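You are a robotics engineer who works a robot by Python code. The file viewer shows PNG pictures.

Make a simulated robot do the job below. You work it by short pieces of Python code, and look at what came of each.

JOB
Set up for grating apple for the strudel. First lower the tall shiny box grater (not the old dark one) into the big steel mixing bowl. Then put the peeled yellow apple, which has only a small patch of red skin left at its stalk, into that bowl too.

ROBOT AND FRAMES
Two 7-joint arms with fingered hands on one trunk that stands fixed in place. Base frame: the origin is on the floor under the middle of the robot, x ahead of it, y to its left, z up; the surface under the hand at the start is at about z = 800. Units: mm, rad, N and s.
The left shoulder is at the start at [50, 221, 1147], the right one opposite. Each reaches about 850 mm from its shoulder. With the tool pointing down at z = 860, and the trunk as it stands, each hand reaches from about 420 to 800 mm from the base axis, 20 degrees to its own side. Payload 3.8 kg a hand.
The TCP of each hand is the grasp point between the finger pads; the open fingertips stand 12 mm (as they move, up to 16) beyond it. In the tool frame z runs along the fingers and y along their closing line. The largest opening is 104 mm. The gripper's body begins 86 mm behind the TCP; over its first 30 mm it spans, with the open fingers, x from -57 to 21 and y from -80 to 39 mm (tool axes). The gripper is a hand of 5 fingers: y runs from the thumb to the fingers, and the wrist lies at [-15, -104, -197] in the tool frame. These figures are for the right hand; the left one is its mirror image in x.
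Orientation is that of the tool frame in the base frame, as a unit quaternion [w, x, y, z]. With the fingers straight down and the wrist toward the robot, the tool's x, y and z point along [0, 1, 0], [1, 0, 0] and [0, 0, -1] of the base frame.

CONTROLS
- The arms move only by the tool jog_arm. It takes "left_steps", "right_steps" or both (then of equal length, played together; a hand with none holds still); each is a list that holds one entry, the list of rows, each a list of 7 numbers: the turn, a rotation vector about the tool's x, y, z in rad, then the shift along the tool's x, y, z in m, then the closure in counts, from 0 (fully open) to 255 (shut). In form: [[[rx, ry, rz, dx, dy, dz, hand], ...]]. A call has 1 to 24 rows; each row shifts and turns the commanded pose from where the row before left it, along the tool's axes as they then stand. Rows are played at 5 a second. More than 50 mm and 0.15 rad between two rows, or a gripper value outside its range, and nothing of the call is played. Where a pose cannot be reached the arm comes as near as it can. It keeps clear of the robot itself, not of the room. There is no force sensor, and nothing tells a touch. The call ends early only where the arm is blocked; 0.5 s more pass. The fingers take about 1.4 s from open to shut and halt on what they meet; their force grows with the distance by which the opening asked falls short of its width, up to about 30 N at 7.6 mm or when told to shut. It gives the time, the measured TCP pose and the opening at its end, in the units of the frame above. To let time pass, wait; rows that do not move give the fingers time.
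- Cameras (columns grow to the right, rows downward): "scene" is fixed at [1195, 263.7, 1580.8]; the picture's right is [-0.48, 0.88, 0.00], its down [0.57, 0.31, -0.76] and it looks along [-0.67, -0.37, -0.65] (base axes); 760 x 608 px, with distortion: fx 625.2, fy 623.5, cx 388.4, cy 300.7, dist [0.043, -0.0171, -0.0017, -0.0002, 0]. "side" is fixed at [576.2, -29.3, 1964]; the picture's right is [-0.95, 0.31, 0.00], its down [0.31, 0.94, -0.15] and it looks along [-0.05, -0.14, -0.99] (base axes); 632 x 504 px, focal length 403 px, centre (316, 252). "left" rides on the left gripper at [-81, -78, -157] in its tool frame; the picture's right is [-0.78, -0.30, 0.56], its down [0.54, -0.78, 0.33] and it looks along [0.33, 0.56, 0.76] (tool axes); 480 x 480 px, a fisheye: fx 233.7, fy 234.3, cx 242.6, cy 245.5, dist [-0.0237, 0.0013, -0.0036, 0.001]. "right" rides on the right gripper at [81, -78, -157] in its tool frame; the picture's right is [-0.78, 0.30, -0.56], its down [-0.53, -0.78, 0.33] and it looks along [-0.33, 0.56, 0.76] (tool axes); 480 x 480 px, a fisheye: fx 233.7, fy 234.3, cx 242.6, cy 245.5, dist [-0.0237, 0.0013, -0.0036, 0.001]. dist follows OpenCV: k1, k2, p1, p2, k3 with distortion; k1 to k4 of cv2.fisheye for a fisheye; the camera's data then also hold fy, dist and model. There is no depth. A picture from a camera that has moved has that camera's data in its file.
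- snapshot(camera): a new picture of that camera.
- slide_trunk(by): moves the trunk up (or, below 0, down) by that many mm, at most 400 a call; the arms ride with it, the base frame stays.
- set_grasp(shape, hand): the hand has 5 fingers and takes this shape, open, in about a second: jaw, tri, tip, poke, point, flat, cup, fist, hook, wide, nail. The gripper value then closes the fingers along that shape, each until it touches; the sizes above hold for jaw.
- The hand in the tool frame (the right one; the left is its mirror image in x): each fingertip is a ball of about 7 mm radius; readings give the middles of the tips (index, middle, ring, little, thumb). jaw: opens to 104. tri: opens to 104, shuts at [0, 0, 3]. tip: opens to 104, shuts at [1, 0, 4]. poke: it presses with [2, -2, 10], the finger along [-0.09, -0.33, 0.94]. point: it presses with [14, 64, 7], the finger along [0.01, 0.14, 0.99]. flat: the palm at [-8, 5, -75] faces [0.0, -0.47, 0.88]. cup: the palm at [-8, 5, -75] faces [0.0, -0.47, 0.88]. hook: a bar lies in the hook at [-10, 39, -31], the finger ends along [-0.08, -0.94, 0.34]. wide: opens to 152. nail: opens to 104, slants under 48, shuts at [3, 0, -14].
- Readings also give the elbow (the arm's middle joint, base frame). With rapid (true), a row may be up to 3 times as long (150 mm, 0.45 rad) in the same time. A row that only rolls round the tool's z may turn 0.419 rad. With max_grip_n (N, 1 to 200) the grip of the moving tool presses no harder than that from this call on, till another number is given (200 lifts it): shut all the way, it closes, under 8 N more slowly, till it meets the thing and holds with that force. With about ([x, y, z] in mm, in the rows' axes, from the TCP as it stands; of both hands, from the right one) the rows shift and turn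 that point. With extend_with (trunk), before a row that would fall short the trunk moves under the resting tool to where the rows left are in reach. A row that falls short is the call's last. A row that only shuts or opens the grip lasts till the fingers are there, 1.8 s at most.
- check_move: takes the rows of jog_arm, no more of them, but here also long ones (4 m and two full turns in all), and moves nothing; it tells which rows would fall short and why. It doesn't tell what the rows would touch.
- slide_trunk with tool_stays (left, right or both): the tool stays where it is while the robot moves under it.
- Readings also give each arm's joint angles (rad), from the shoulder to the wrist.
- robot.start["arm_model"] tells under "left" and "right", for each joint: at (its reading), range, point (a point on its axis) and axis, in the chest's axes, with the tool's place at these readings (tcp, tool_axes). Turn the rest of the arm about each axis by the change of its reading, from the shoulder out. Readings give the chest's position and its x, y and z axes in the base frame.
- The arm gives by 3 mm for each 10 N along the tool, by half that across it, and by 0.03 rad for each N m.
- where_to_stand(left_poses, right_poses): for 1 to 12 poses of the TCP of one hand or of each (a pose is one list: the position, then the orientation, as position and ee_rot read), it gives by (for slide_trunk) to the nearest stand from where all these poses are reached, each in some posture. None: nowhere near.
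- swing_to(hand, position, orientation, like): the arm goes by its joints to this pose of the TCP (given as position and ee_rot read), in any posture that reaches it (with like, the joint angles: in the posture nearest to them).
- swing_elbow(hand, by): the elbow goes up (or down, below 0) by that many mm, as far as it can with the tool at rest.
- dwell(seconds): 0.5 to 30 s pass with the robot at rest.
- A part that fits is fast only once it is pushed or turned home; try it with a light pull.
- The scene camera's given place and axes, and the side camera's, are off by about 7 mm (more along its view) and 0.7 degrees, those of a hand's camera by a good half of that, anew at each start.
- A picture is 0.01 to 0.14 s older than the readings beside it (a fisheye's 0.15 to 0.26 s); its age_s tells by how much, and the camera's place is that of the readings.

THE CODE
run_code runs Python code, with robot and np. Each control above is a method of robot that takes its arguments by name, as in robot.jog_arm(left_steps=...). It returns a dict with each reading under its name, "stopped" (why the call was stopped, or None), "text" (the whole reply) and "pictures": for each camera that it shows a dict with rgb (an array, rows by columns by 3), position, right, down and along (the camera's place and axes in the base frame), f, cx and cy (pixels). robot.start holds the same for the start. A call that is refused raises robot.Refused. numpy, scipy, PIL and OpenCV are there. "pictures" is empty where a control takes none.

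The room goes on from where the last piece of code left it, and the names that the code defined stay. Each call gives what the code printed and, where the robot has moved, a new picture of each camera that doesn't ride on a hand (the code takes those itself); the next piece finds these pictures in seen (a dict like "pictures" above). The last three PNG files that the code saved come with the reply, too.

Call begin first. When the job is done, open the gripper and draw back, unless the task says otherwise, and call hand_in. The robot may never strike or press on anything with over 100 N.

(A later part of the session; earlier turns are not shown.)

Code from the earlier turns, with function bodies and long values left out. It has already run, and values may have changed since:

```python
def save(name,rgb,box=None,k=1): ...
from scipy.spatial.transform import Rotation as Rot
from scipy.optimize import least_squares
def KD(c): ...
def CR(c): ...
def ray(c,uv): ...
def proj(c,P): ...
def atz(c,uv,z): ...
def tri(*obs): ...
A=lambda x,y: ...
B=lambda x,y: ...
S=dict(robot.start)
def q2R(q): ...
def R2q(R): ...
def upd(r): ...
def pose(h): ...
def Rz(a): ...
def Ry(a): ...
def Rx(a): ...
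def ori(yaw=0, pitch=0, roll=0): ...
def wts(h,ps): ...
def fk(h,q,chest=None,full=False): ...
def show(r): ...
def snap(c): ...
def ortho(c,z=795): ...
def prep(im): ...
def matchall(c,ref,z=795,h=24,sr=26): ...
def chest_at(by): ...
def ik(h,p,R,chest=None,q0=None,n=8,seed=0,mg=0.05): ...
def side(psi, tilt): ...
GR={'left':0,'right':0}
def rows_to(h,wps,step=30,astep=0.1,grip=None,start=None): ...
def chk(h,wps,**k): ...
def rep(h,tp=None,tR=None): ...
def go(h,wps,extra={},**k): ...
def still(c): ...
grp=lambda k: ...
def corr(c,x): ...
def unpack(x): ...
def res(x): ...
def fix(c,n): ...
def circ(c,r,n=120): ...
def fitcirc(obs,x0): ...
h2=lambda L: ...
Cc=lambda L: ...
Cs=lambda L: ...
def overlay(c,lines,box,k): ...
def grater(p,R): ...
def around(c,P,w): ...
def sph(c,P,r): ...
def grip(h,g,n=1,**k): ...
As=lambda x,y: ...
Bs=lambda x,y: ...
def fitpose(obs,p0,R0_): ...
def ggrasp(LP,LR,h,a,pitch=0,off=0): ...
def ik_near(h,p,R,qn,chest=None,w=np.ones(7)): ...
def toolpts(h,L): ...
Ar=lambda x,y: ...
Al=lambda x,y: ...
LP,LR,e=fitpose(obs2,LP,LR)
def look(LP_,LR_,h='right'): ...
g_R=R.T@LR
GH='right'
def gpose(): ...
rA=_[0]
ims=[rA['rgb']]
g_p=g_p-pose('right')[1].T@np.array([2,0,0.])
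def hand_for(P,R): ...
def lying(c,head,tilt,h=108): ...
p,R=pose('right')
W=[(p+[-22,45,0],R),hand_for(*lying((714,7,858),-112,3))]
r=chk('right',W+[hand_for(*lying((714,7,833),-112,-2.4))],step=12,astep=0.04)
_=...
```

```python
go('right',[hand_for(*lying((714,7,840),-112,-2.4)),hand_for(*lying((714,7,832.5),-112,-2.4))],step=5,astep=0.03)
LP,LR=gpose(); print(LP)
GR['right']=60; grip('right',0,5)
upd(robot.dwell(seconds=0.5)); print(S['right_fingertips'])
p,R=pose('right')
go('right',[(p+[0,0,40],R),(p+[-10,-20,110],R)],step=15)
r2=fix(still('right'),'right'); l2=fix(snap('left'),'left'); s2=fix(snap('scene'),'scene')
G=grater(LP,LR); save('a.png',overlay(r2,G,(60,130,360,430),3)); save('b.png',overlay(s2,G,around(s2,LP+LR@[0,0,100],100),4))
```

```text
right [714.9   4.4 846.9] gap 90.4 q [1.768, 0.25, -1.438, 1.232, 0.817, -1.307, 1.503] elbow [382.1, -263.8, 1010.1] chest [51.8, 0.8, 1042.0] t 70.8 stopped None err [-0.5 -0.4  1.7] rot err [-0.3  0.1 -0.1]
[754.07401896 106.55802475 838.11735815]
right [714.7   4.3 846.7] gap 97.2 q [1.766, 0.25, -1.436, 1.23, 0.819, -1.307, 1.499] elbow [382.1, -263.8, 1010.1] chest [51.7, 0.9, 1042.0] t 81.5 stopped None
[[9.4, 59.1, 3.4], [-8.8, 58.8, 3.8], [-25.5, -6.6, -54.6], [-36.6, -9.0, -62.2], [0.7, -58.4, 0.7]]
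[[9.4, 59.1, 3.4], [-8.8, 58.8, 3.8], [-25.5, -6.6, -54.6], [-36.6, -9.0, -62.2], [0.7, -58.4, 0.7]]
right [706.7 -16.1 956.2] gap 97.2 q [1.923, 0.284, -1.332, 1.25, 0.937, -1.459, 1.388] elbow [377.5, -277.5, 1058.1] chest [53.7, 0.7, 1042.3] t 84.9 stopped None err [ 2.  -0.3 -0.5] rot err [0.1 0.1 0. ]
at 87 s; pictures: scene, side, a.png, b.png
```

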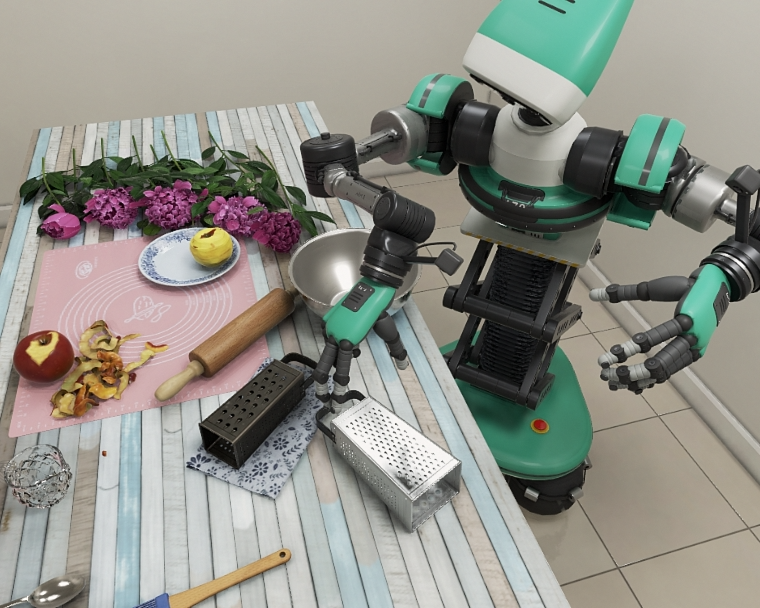

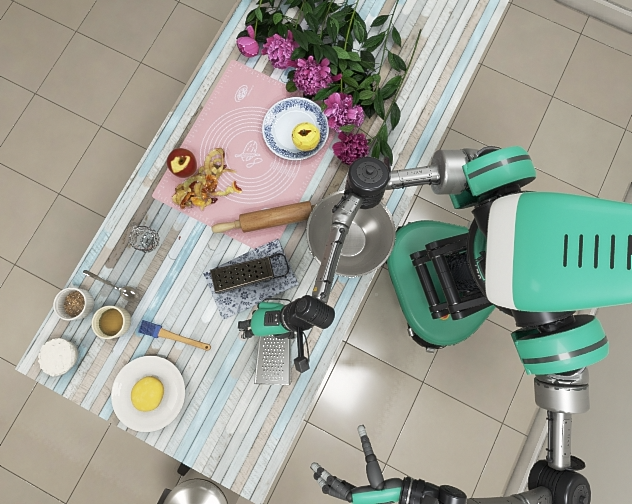

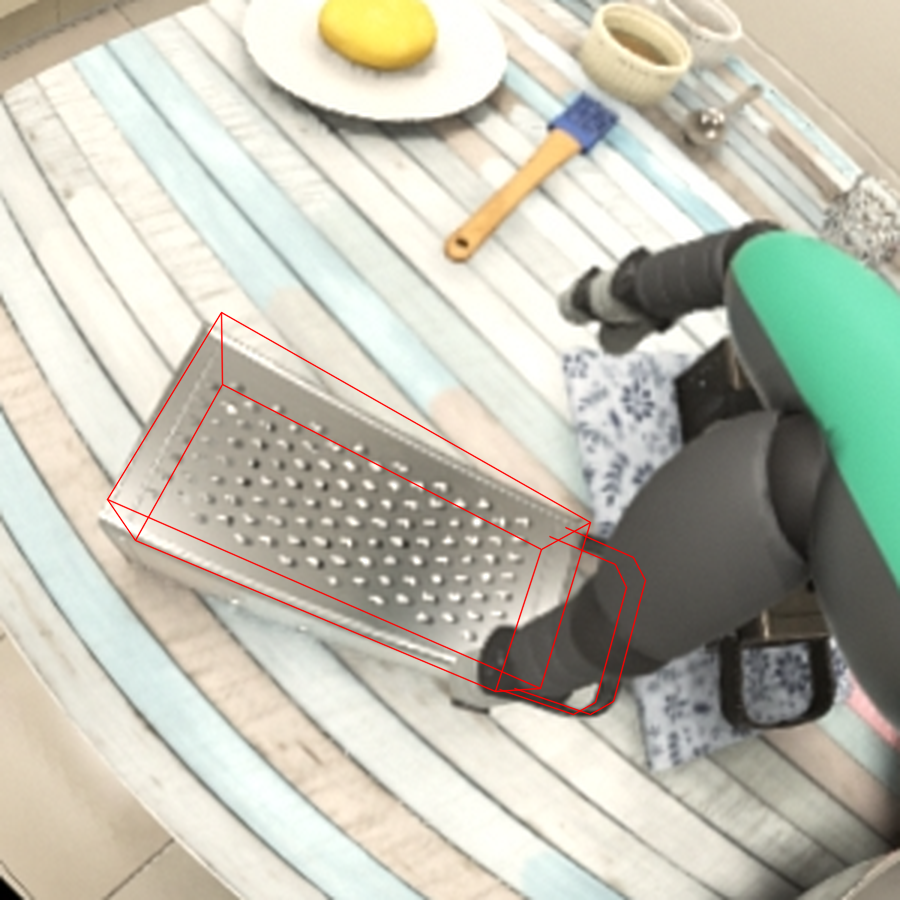

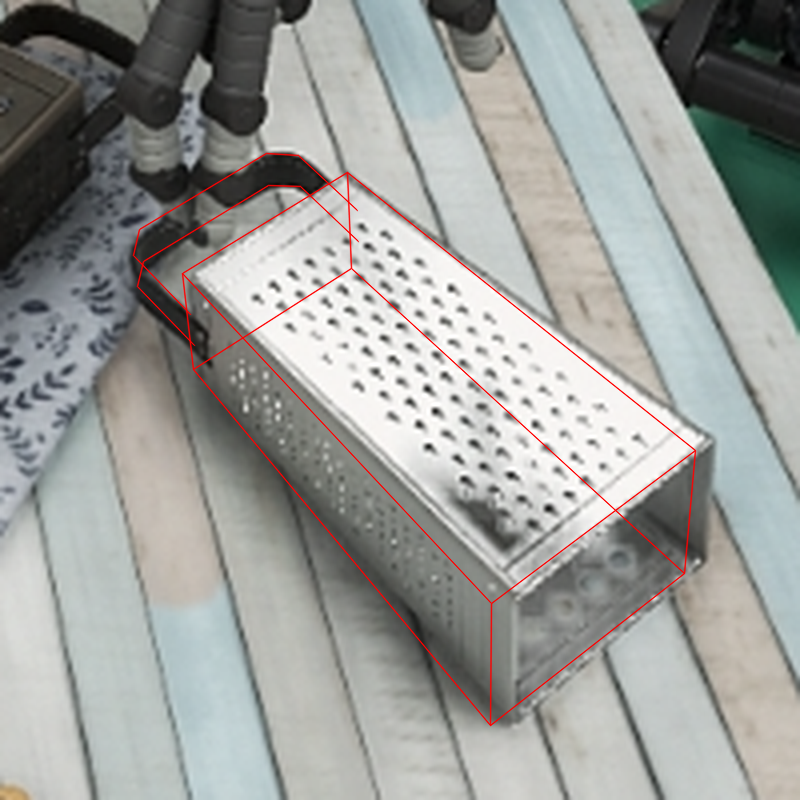

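```python
W=[((640,-150,1060),ori(0,10)),((500,-520,1060),ori(20,5))]
r=chk('right',W,step=35)
if 'every row is in reach' in r['text']: go('right',W,step=35)
s3=fix(still('scene'),'scene'); d3=fix(snap('side'),'side'); l3=fix(snap('left'),'left'); r3=fix(snap('right'),'right')
save('a.png',s3['rgb'],(300,370,480,550),5); save('b.png',d3['rgb'],(230,280,320,400),8); save('c.png',r2['rgb'],(80,220,290,380),5)
```

```text
18 every row is in reach
right fingertips at the last pose, as now bent (base frame): [[550.0, -491.0, 1061.0], [556.0, -508.0, 1060.0], [495.0, -547.0, 1113.0], [496.0, -558.0, 1119.0], [442.0, -540.0, 1052.0]]
right [ 496.9 -518.5 1058.4] gap 97.2 q [1.902, 1.525, -0.972, 1.429, 1.785, -1.527, -0.38] elbow [128.7, -513.7, 1055.0] chest [50.5, 1.3, 1044.0] t 93.7 stopped None err [-3.1  1.5 -1.6] rot err [ 0.1 -0.7  0.1]
at 96 s; pictures: scene, side, a.png, b.png, c.png
```

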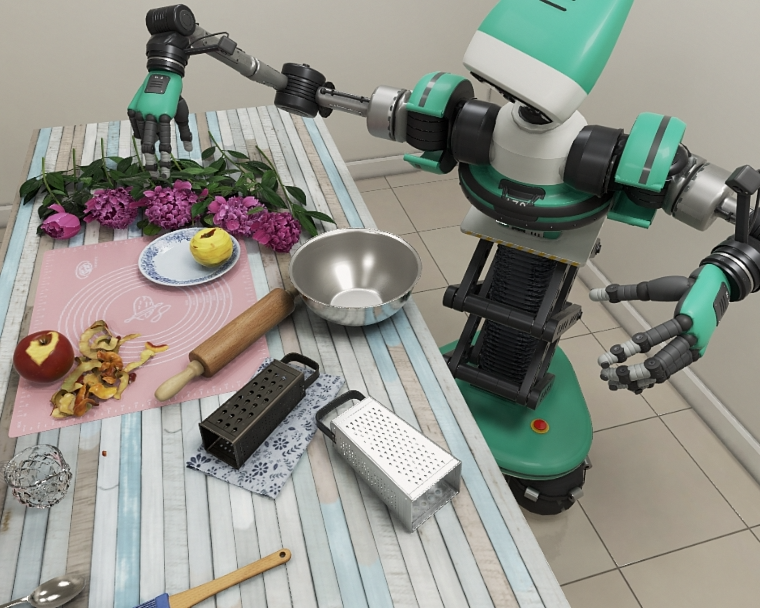

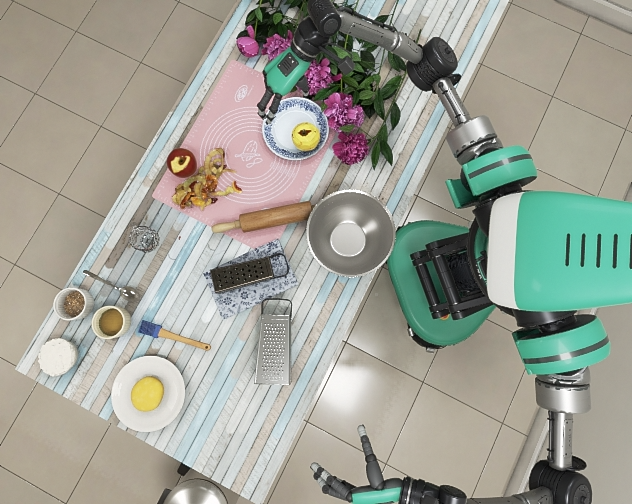

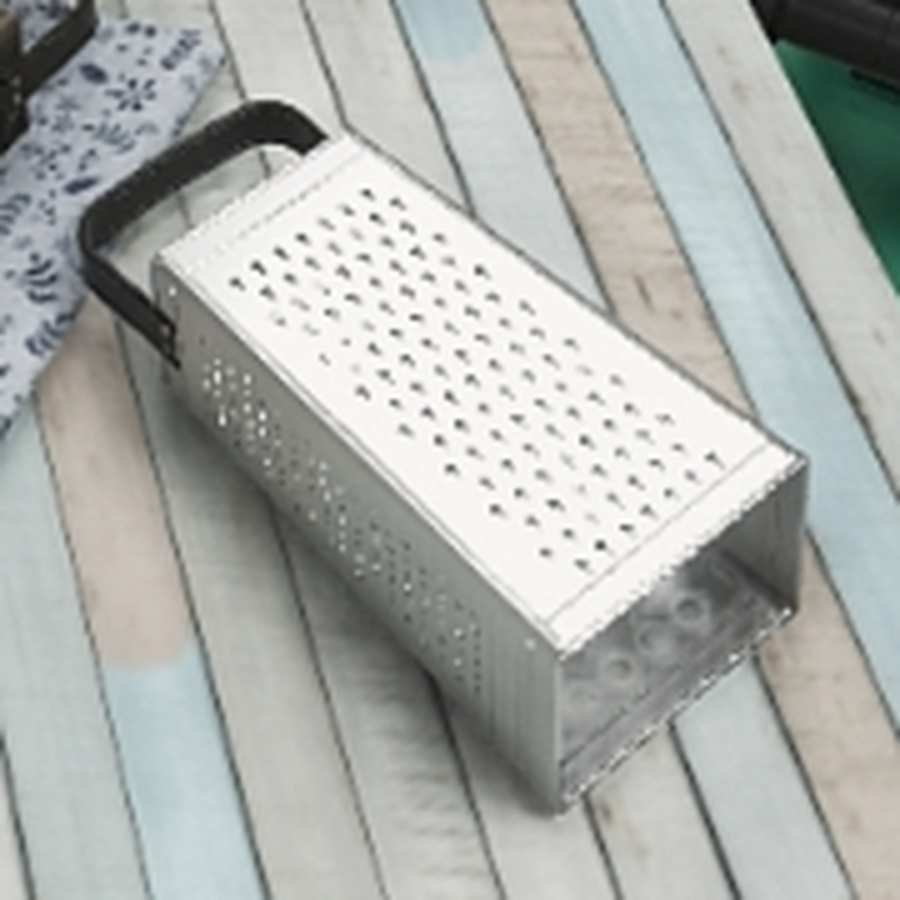

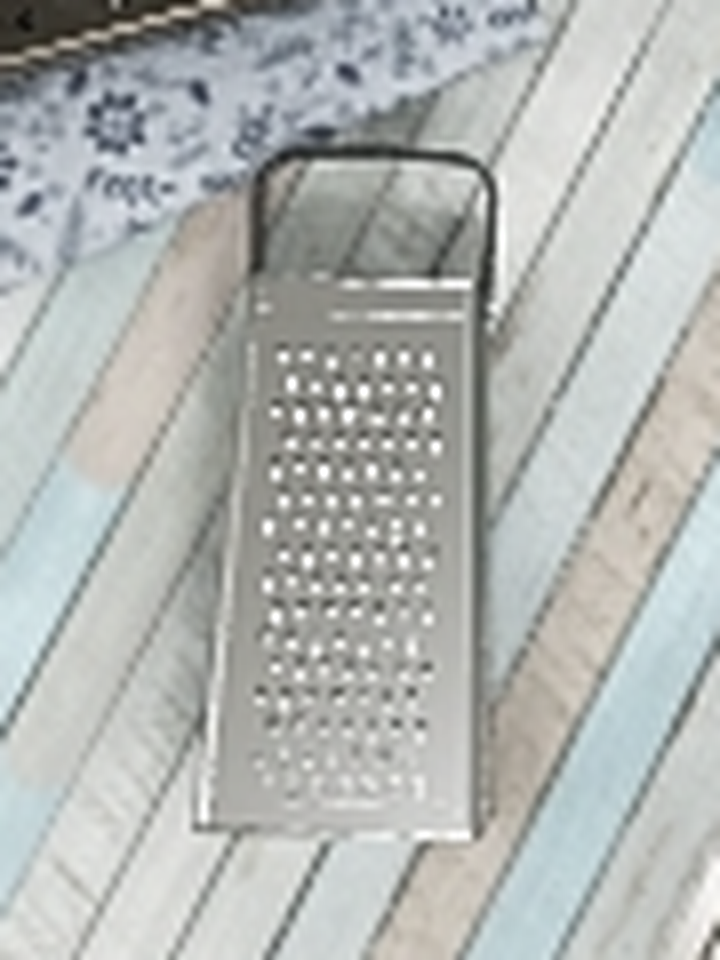

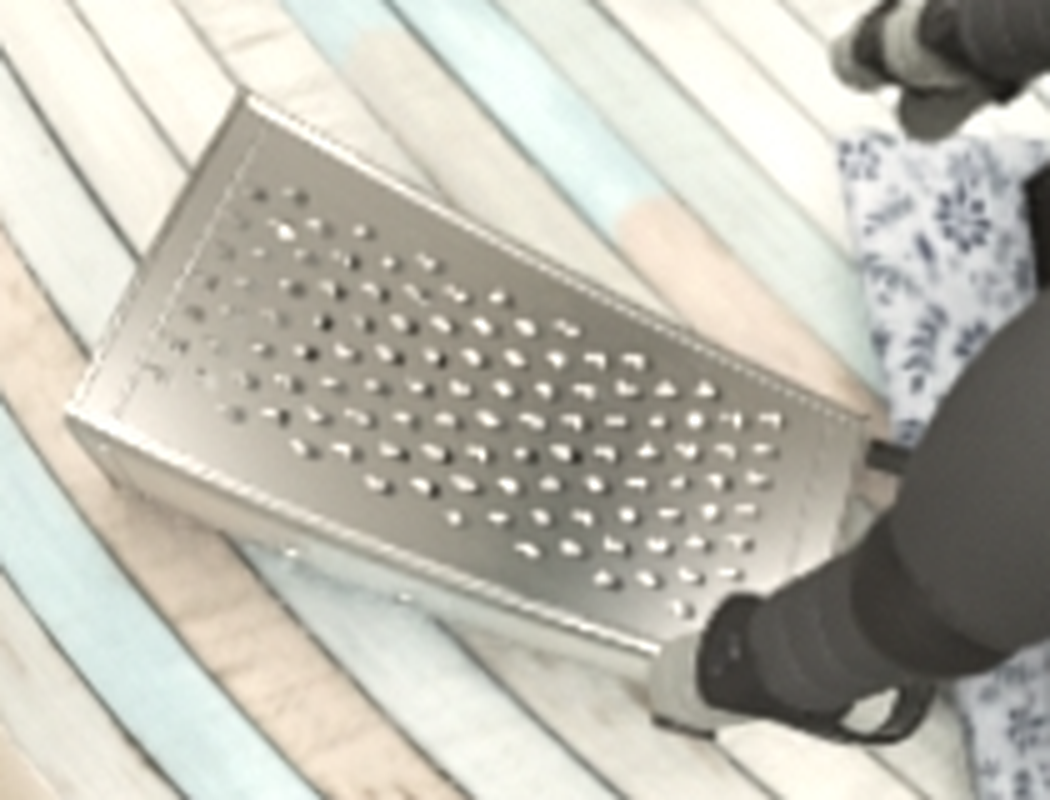

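```python
a_=lambda x,y:(300+x/5-.5,370+y/5-.5); b_=lambda x,y:(230+x/8-.5,280+y/8-.5); c_=lambda x,y:(80+x/5-.5,220+y/5-.5)
ob=[(s3,(1,1,0),a_(559,652)),(s3,(-1,1,0),a_(808,456)),(s3,(1,-1,0),a_(556,814)),(s3,(-1,-1,0),a_(798,612)),(s3,(1,1,1),a_(152,256)),(s3,(-1,1,1),a_(342,125)),
 (d3,(1,1,0),b_(192,832)),(d3,(-1,1,0),b_(483,840)),(d3,(1,1,1),b_(250,274)),(d3,(-1,1,1),b_(482,280)),
 (r2,(1,1,0),c_(243,86)),(r2,(-1,1,0),c_(63,412)),(r2,(1,1,1),c_(868,413))]
def f(x):
    R=Rot.from_rotvec(x[3:6]).as_matrix()@LR; d=x[6:]
    return np.concatenate([proj(c,R@(np.array(m)*([d[2],d[3],d[4]] if m[2] else [d[0],d[1],0]))+x[:3])[0]-uv for c,m,uv in ob]+[[(d[3]-27.5)]])
s=least_squares(f,np.r_[LP,0,0,0,45,35,38,27.5,179]); LP=s.x[:3]; LR=Rot.from_rotvec(s.x[3:6]).as_matrix()@LR; DIM=s.x[6:]
print(LP.round(1),LR.round(3),DIM.round(1),abs(s.fun).max())
def grater(p,R):
    def rect(a,b,z): return np.array([[a,b,z],[-a,b,z],[-a,-b,z],[a,-b,z],[a,b,z]])
    bo,to=rect(DIM[0],DIM[1],0),rect(*DIM[2:]); L=[bo,to]+[np.array([bo[i],to[i]]) for i in range(4)]
    L+=[np.array([[-40,s,172],[-40,s,213],[-31,s,222],[31,s,222],[40,s,213],[40,s,172]]) for s in(-9,9)]
    return [l@R.T+p for l in L]
for a in (25,35):
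    p,R=ggrasp(LP,LR,130,a,0,8); e,q=ik_near('left',p,R,[1.8,0.1,-1.2,1.0,0.9,-1.3,0.6]); print(a,p.round(),e,q.round(2),[x.round() for x in fk('left',q,full=True)[2][3:6:2]],(p+R@[-81,-78,-157]).round())
```

```text
[747.7 111.4 838.3] [[ 0.942 -0.019 -0.335]
 [-0.335 -0.037 -0.941]
 [ 0.005  0.999 -0.041]] [ 45.9  35.8  37.7  27.7 179.4] 1.134106454119376
25 [704. -11. 841.] 0.0005193359232283171 [ 1.76  0.07 -1.45  1.1   0.69 -1.36  0.57] [array([ 381.,  214., 1009.]), array([ 579.,  -49., 1023.])] [ 582. -121.  943.]
35 [704. -11. 841.] 0.0005821280094093632 [ 1.78 -0.   -1.54  1.05  0.61 -1.42  0.56] [array([ 380.,  192., 1013.]), array([ 569.,  -77., 1006.])] [ 577. -135.  916.]
at 96 s; pictures: none, as the robot has not moved
```

```python
upd(robot.set_grasp(shape='tri',hand='left')); print(S['left_fingertips'],S['left_finger_gap'])
pg,Rg=ggrasp(LP,LR,125,28,0,12); print(pg)
W=[((660,110,1040),Rz(-25)@ori(0,10,-10)),(pg+[0,0,110],Rg),(pg+[0,0,55],Rg)]
r=chk('left',W+[(pg,Rg)],step=40,astep=0.14)
def lookL(LP_,LR_):
    l=fix(still('left'),'left'); r=fix(snap('right'),'right'); s=fix(snap('scene'),'scene'); G=grater(LP_,LR_); c=LP_+LR_@[0,0,110]
    save('a.png',overlay(l,G,(100,130,420,450),3))
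    save('b.png',overlay(s,G,around(s,c,110),4))
    save('c.png',overlay(r,G,around(r,c,70),6)); return l,r,s
if 'every row is in reach' in r['text']:
    go('left',W,step=25,extra={'max_grip_n':200})
    _=lookL(LP,LR)
```

```text
[[-9.5, 57.7, 2.8], [8.6, 59.0, 4.1], [25.4, -8.2, -48.6], [36.7, -10.1, -54.9], [-0.1, -60.1, 2.4]] 102.6
[705.62112342  -6.73689909 845.15863313]
19 every row is in reach
left fingertips at the last pose, as now bent (base frame): [[758.0, -33.0, 839.0], [763.0, -19.0, 847.0], [695.0, -9.0, 903.0], [696.0, -3.0, 915.0], [648.0, 14.0, 844.0]]
left [703.4  -5.3 900.4] gap 102.4 q [1.904, 0.07, -1.499, 1.101, 0.798, -1.424, 0.539] elbow [381.2, 209.8, 1049.5] chest [50.6, -1.0, 1043.5] t 105.2 stopped None err [-2.2  1.4  0.2] rot err [ 0.1 -0.1  0.2]
at 107 s; pictures: scene, side, a.png, b.png, c.png
```

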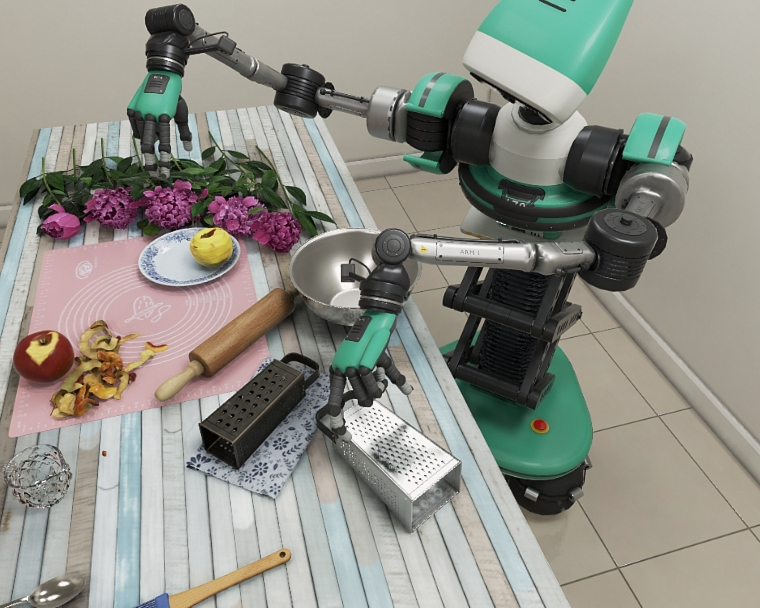

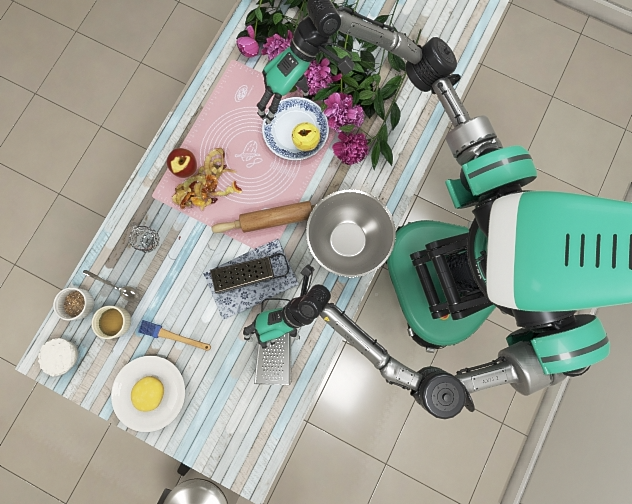

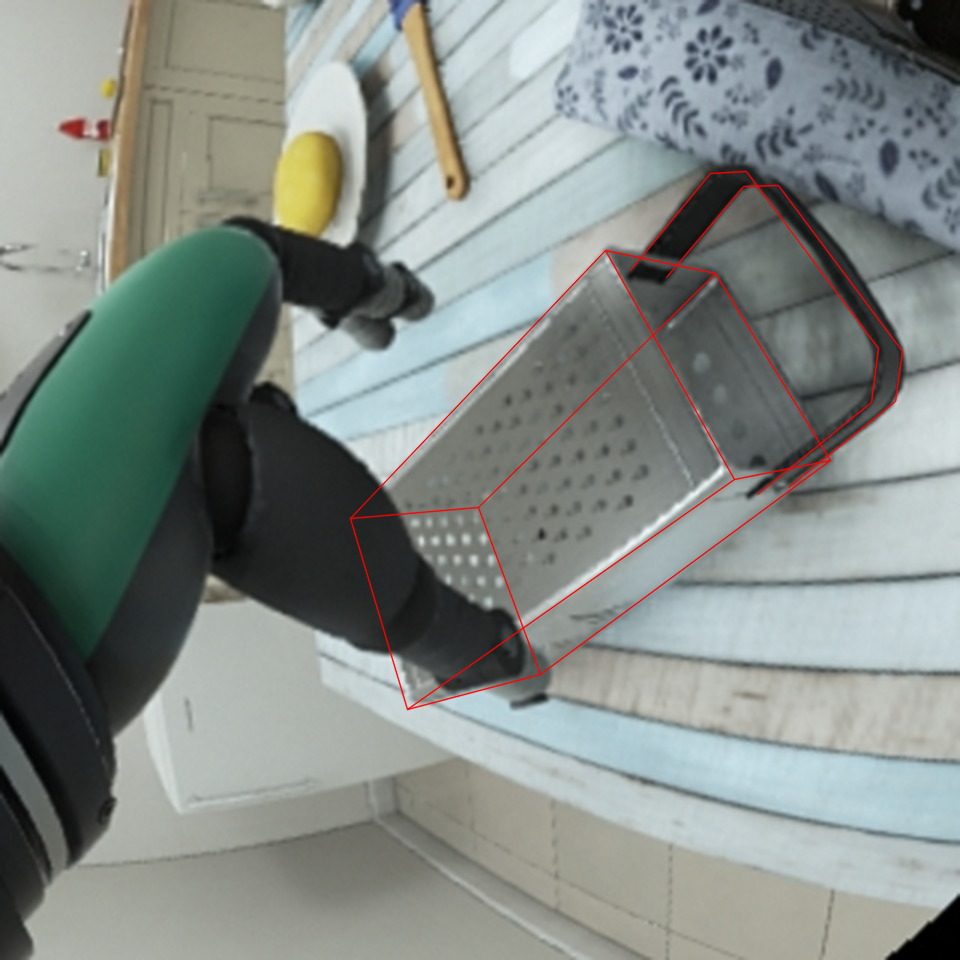

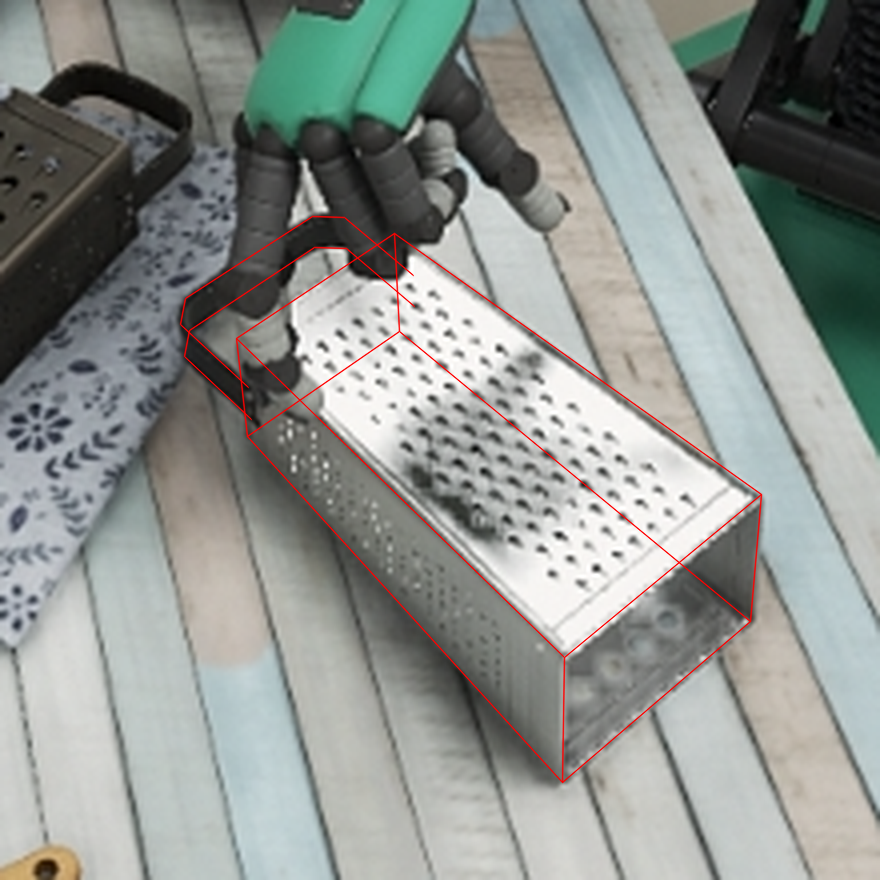

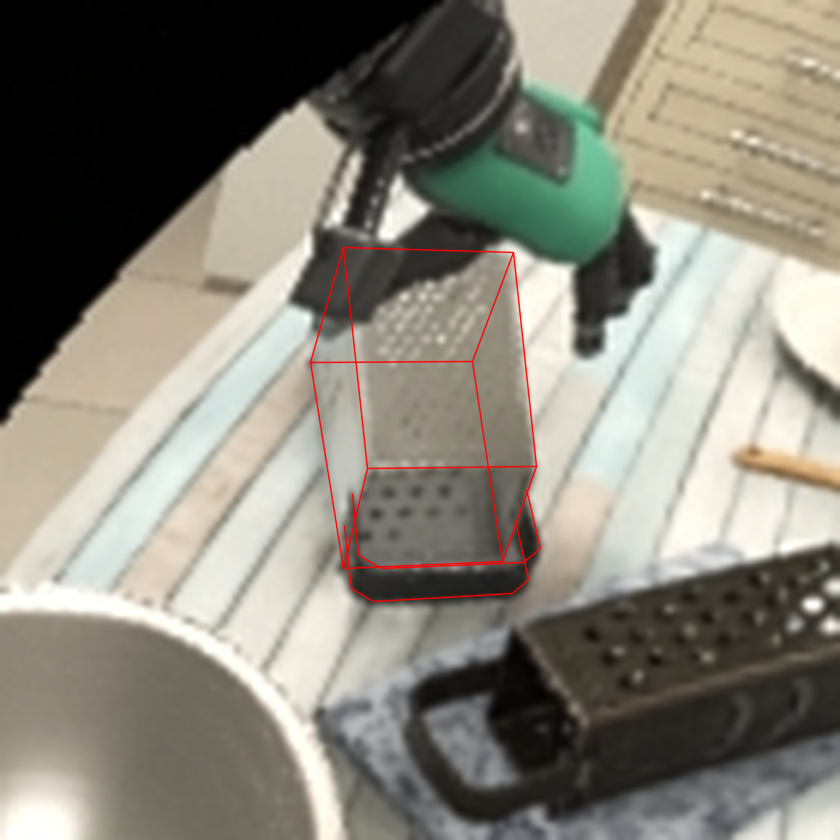

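```python
go('left',[(pg+[0,0,25],Rg)],step=10)
go('left',[(pg,Rg)],step=8)
if np.linalg.norm(pose('left')[0]-pg)>1.8: go('left',[(pg,Rg)])
grip('left',45,2); grip('left',255,1)
upd(robot.dwell(seconds=1)); print(S['left_finger_gap'],S['left_fingertips'])
lA=lookL(LP,LR)[0]
```

```text
left [704.8  -9.  870.6] gap 102.4 q [1.854, 0.066, -1.518, 1.098, 0.759, -1.393, 0.569] elbow [380.6, 210.8, 1035.1] chest [50.8, -1.1, 1043.5] t 110.6 stopped None err [-0.8 -2.3  0.4] rot err [ 0.1 -0.1  0.2]
left [706.8  -7.  844.8] gap 102.4 q [1.813, 0.072, -1.534, 1.096, 0.73, -1.358, 0.581] elbow [381.9, 215.0, 1021.5] chest [50.6, -1.0, 1043.5] t 112.1 stopped None err [ 1.2 -0.3 -0.4] rot err [ 0.   0.1 -0.2]
left [707.   -7.7 845.2] gap 88.5 q [1.813, 0.072, -1.534, 1.098, 0.73, -1.358, 0.585] elbow [384.0, 215.7, 1020.0] chest [50.6, -1.2, 1043.5] t 113.7 stopped None
[[-7.8, 48.7, 5.3], [7.9, 48.3, 3.6], [25.0, -6.7, -60.2], [36.2, -7.2, -66.1], [0.3, -47.1, 4.0]]
left [707.1  -7.5 844.9] gap 85.9 q [1.813, 0.072, -1.534, 1.098, 0.73, -1.358, 0.585] elbow [382.7, 212.7, 1023.5] chest [50.7, -1.1, 1043.5] t 114.7 stopped None
[[-8.1, 47.1, 4.9], [8.2, 46.8, 4.5], [25.1, -4.4, -65.4], [37.8, -5.7, -70.0], [0.3, -47.1, 4.0]]
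85.4 [[-8.1, 47.1, 4.9], [8.2, 46.8, 4.5], [25.1, -4.4, -65.4], [37.8, -5.7, -70.0], [0.4, -46.6, 4.0]]
at 118 s; pictures: scene, side, a.png, b.png, c.png
```

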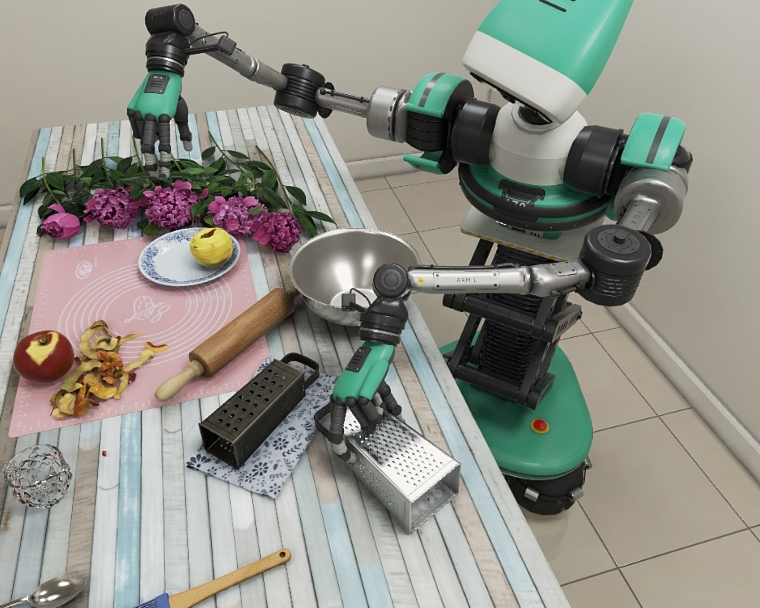

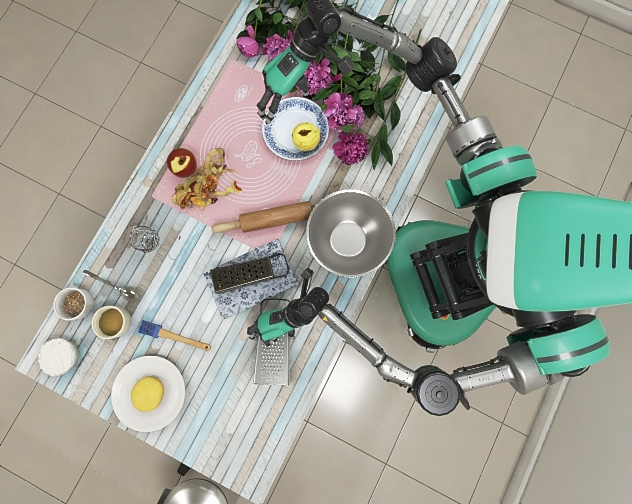

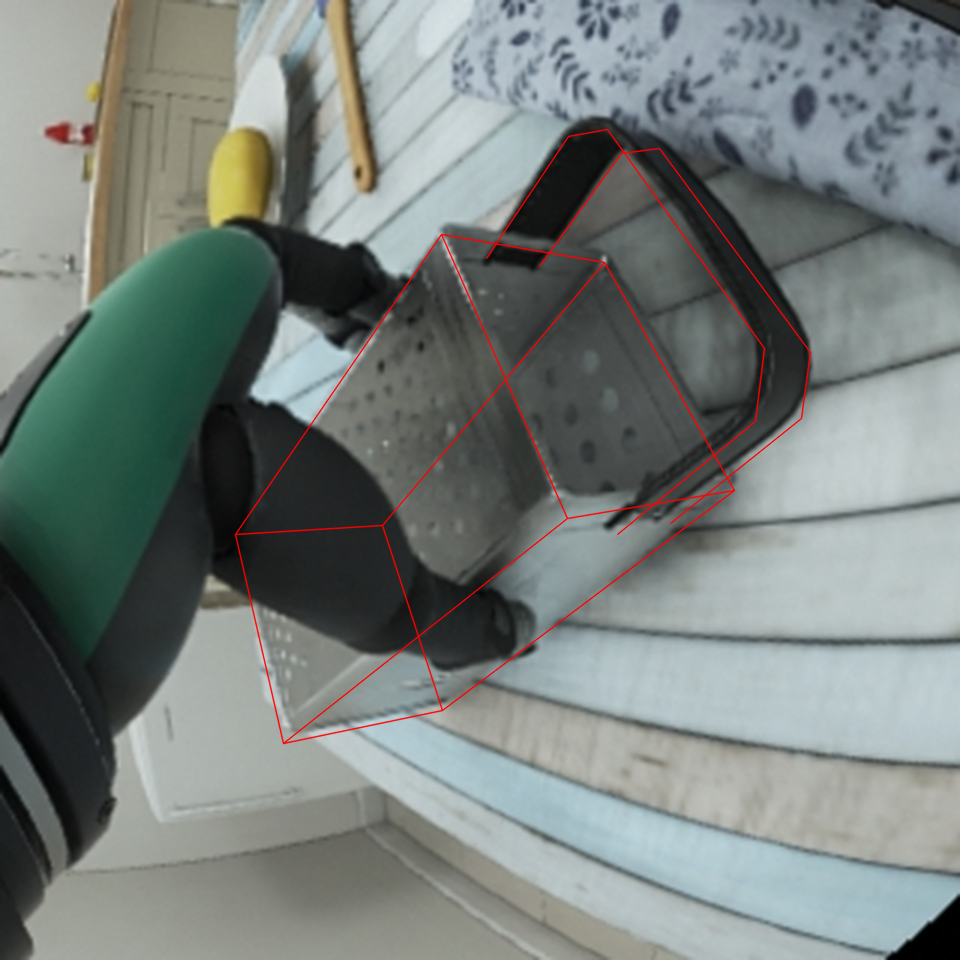

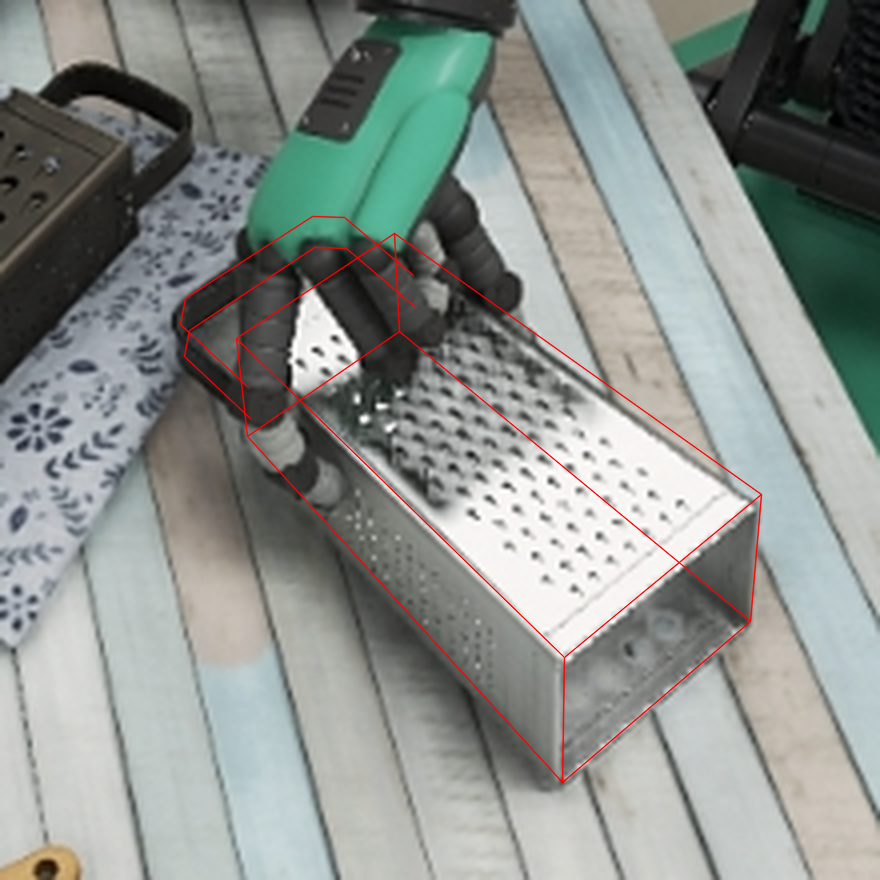

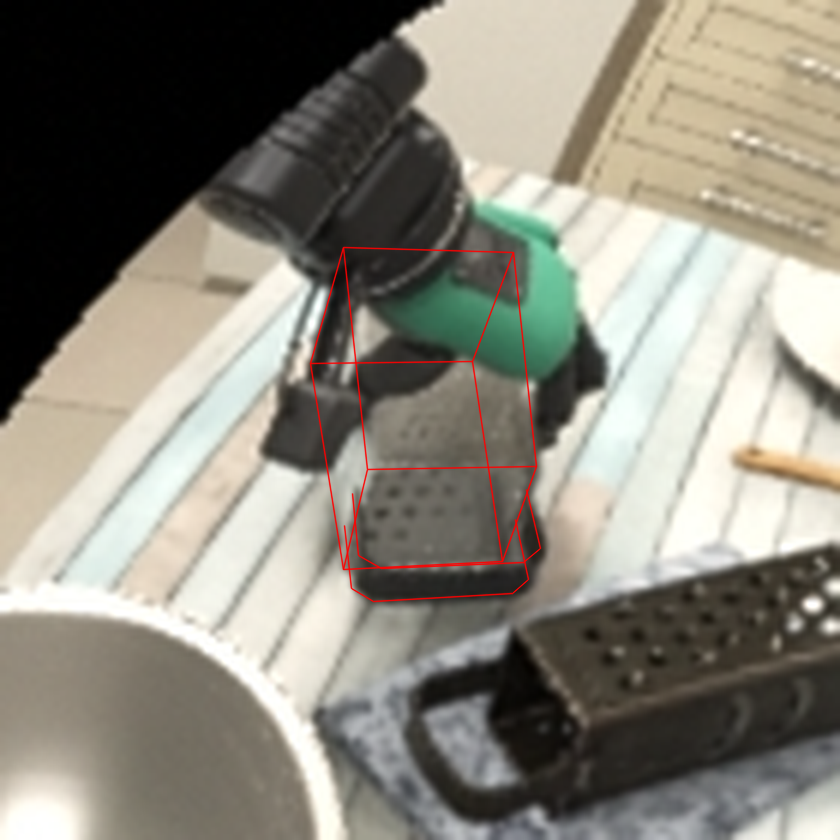

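```python
LP=LP+2*LR[:,0]
GH='left'; p,R=pose('left'); g_p=R.T@(LP-p); g_R=R.T@LR
head=np.degrees(np.arctan2(LR[1,2],LR[0,2])); c0=LP+125*LR[:,2]; print(head,c0)
def upr(th,clear=7):
    t=(th+2.4)/92.4; xy=c0[:2]+t*(np.array([675,-10])-c0[:2]); a=np.radians(th)
    return lying((*xy,802+clear+125*np.sin(a)+35.8*np.cos(a)),head,th,125)
W=[hand_for(*upr(th)) for th in (0,10,20,35,50,70,90)]
r=chk('left',W,step=30,astep=0.1)
def tile(ims,box=(130,140,400,400),k=2):
    ims=[im[box[1]:box[3],box[0]:box[2]] for im in ims]
    while len(ims)%3: ims.append(ims[-1]*0)
    return np.vstack([np.hstack(ims[i:i+3]) for i in range(0,len(ims),3)])
if 'every row is in reach' in r['text']:
    ims=[lA['rgb']]
    for ws in (W[:1],W[1:3]):
        go('left',ws,step=6,astep=0.04); upd(robot.dwell(seconds=1.5)); print(S['left_finger_gap'],S['left_fingertips']); ims.append(snap('left')['rgb'])
    _=lookL(*gpose()); save('c.png',tile(ims),None,2)
```

```text
-109.57806827769382 [707.72791625  -6.96755041 833.17914133]
19 every row is in reach
left fingertips at the last pose, as now bent (base frame): [[720.0, -22.0, 940.0], [724.0, -14.0, 925.0], [698.0, 68.0, 943.0], [699.0, 78.0, 935.0], [634.0, 14.0, 933.0]]
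left [708.4  -7.3 858.6] gap 85.3 q [1.848, 0.087, -1.531, 1.105, 0.791, -1.351, 0.581] elbow [385.9, 216.6, 1030.8] chest [52.6, -1.0, 1041.5] t 121.4 stopped None err [ 2.  -0.2  2.1] rot err [0.1 0.1 0.1]
85.3 [[-9.2, 47.5, 4.4], [7.8, 47.4, 4.0], [25.3, -3.7, -65.8], [37.8, -5.7, -70.0], [0.5, -47.0, 4.0]]
left [700.4  -3.1 895.6] gap 85.4 q [1.822, 0.234, -1.319, 1.185, 0.988, -1.302, 0.553] elbow [380.9, 264.2, 1029.0] chest [52.6, -0.9, 1041.5] t 126.2 stopped None err [-0.2  0.9 -0.9] rot err [ 0.2  0.  -0.1]
85.4 [[-8.4, 47.7, 5.4], [8.7, 49.0, 4.2], [25.3, -3.7, -65.8], [37.8, -5.7, -70.0], [1.7, -46.2, 4.1]]
at 131 s; pictures: scene, side, a.png, b.png, c.png
```

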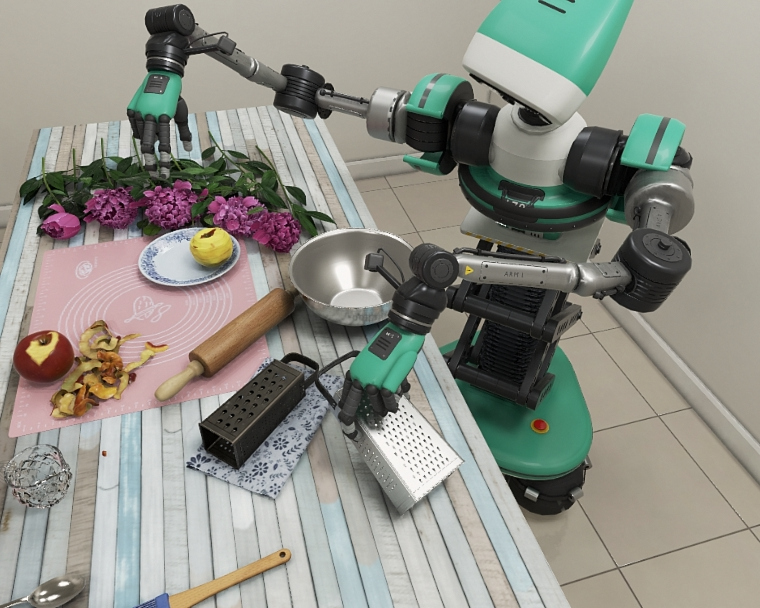

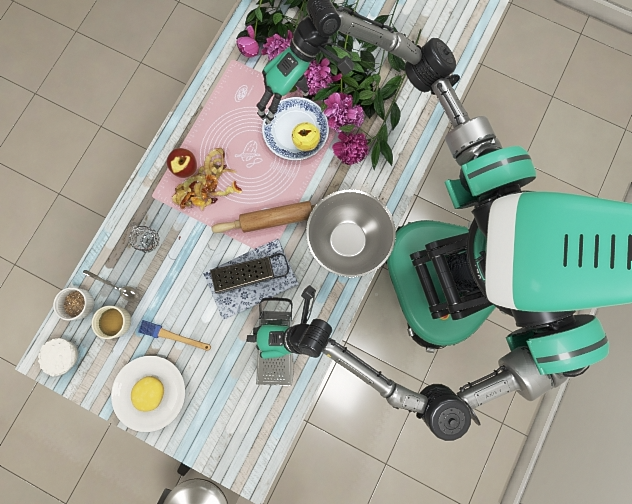

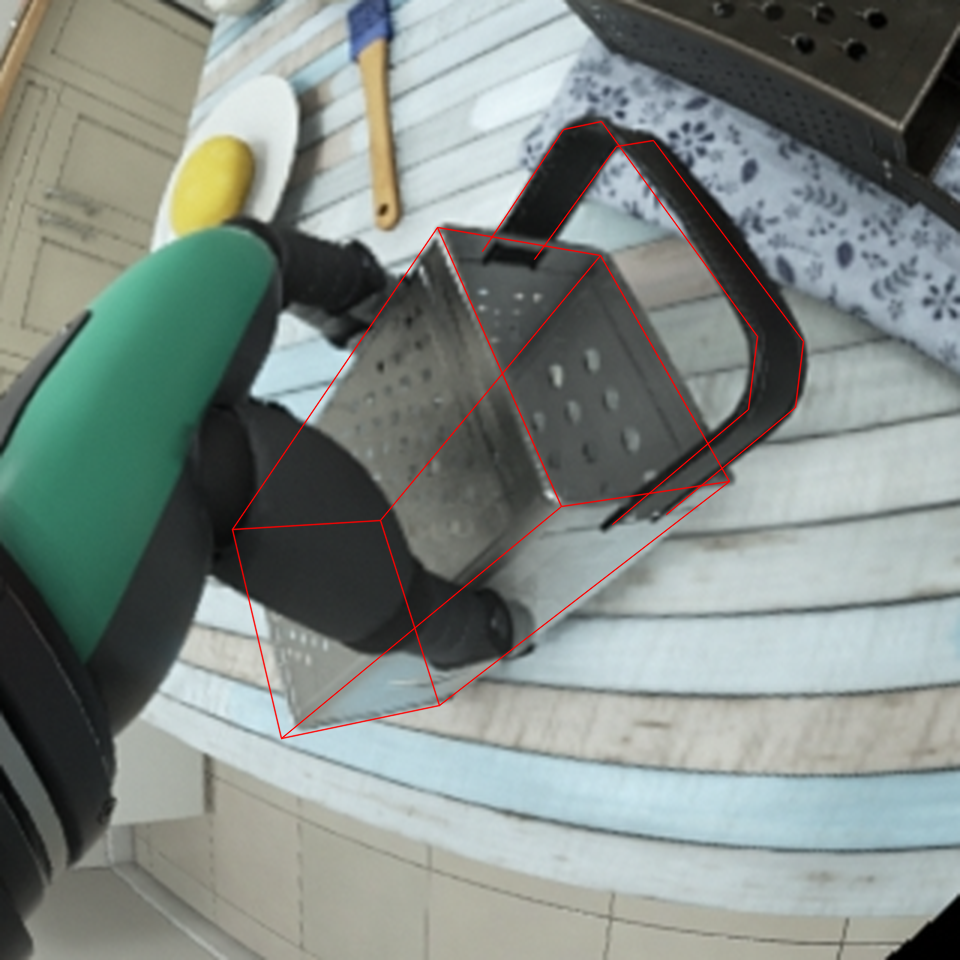

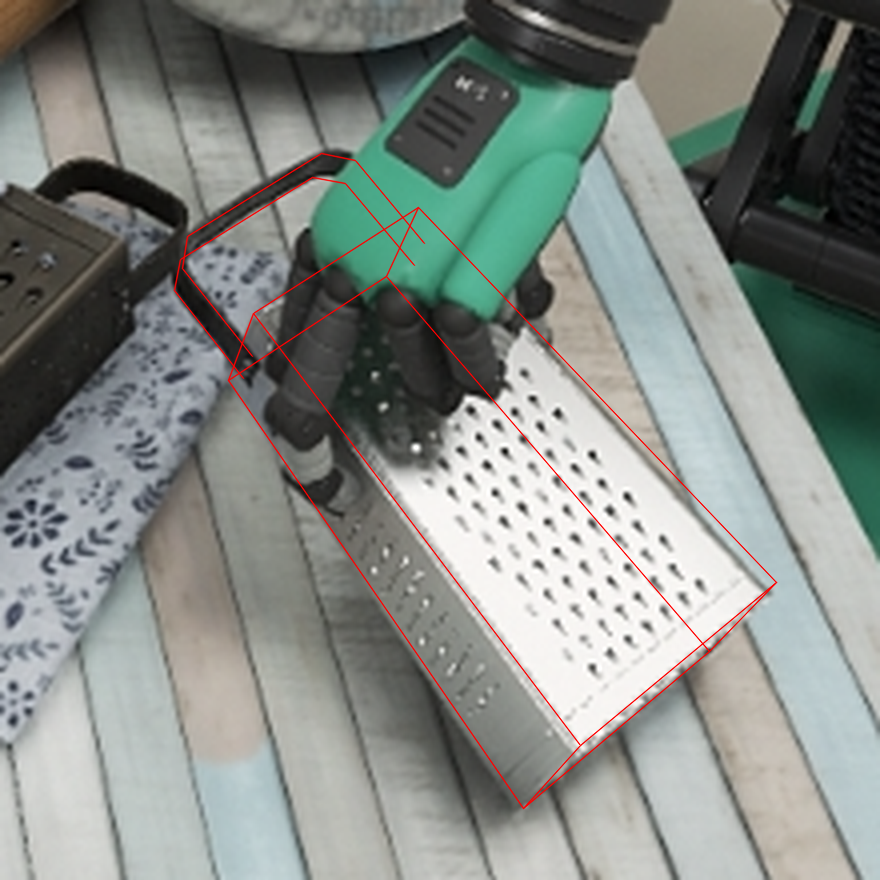

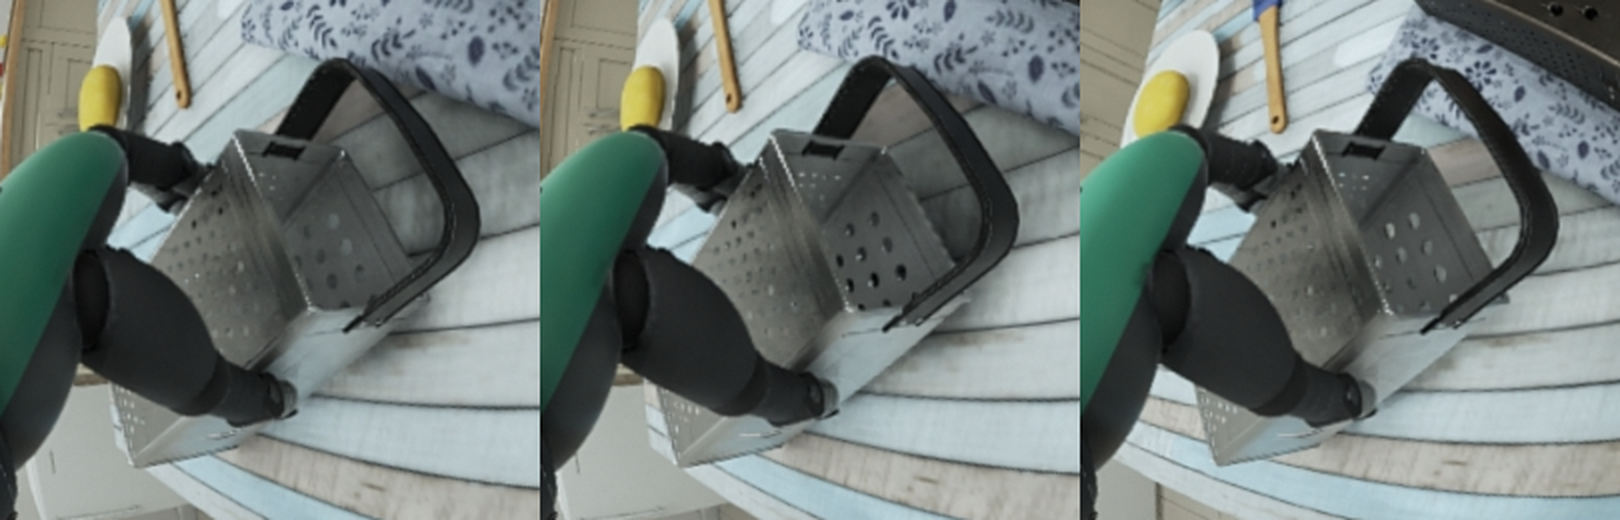

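```python
ims=[ims[-1]]
for ws in (W[3:5],W[5:7]):
    go('left',ws,step=8,astep=0.05); upd(robot.dwell(seconds=1)); print(S['left_finger_gap'],S['left_fingertips']); ims.append(snap('left')['rgb'])
for i in range(3):
    upd(robot.dwell(seconds=3.3)); print(S['left_finger_gap'],S['left_fingertips']); ims.append(snap('left')['rgb'])
_=lookL(*gpose()); save('c.png',tile(ims),None,2)
```

```text
left [690.7   1.1 936.7] gap 87.2 q [1.721, 0.375, -1.066, 1.194, 1.321, -1.196, 0.515] elbow [371.2, 302.1, 1007.7] chest [52.9, -0.2, 1040.9] t 136.0 stopped None err [-1.   1.3  1.2] rot err [-0.  -0.  -0.2]
87.2 [[-9.1, 46.7, 5.0], [9.3, 48.1, 5.0], [25.3, -3.7, -65.8], [37.8, -5.7, -70.0], [0.5, -45.2, 3.8]]
left [6.793e+02 7.000e-01 9.344e+02] gap 87.2 q [1.386, 0.424, -0.757, 1.162, 1.756, -1.016, 0.387] elbow [342.5, 324.8, 928.6] chest [52.7, -0.4, 1044.8] t 141.4 stopped None err [ 0.8 -0.5  0.1] rot err [-0.3  0.   0. ]
87.2 [[-9.1, 46.7, 5.0], [9.3, 48.1, 5.0], [25.3, -3.7, -65.8], [37.8, -5.7, -70.0], [0.2, -47.8, 4.3]]
87.6 [[-8.1, 49.4, 5.6], [8.3, 46.6, 5.5], [25.3, -3.7, -65.8], [37.8, -5.7, -70.0], [1.3, -46.5, 3.9]]
87.4 [[-8.6, 47.8, 6.1], [8.6, 48.0, 5.2], [25.3, -3.7, -65.8], [37.8, -5.7, -70.0], [0.7, -46.6, 3.3]]
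87.4 [[-8.6, 47.8, 6.1], [8.6, 48.0, 5.2], [25.3, -3.7, -65.8], [37.8, -5.7, -70.0], [0.7, -46.6, 3.3]]
at 157 s; pictures: scene, side, a.png, b.png, c.png
```

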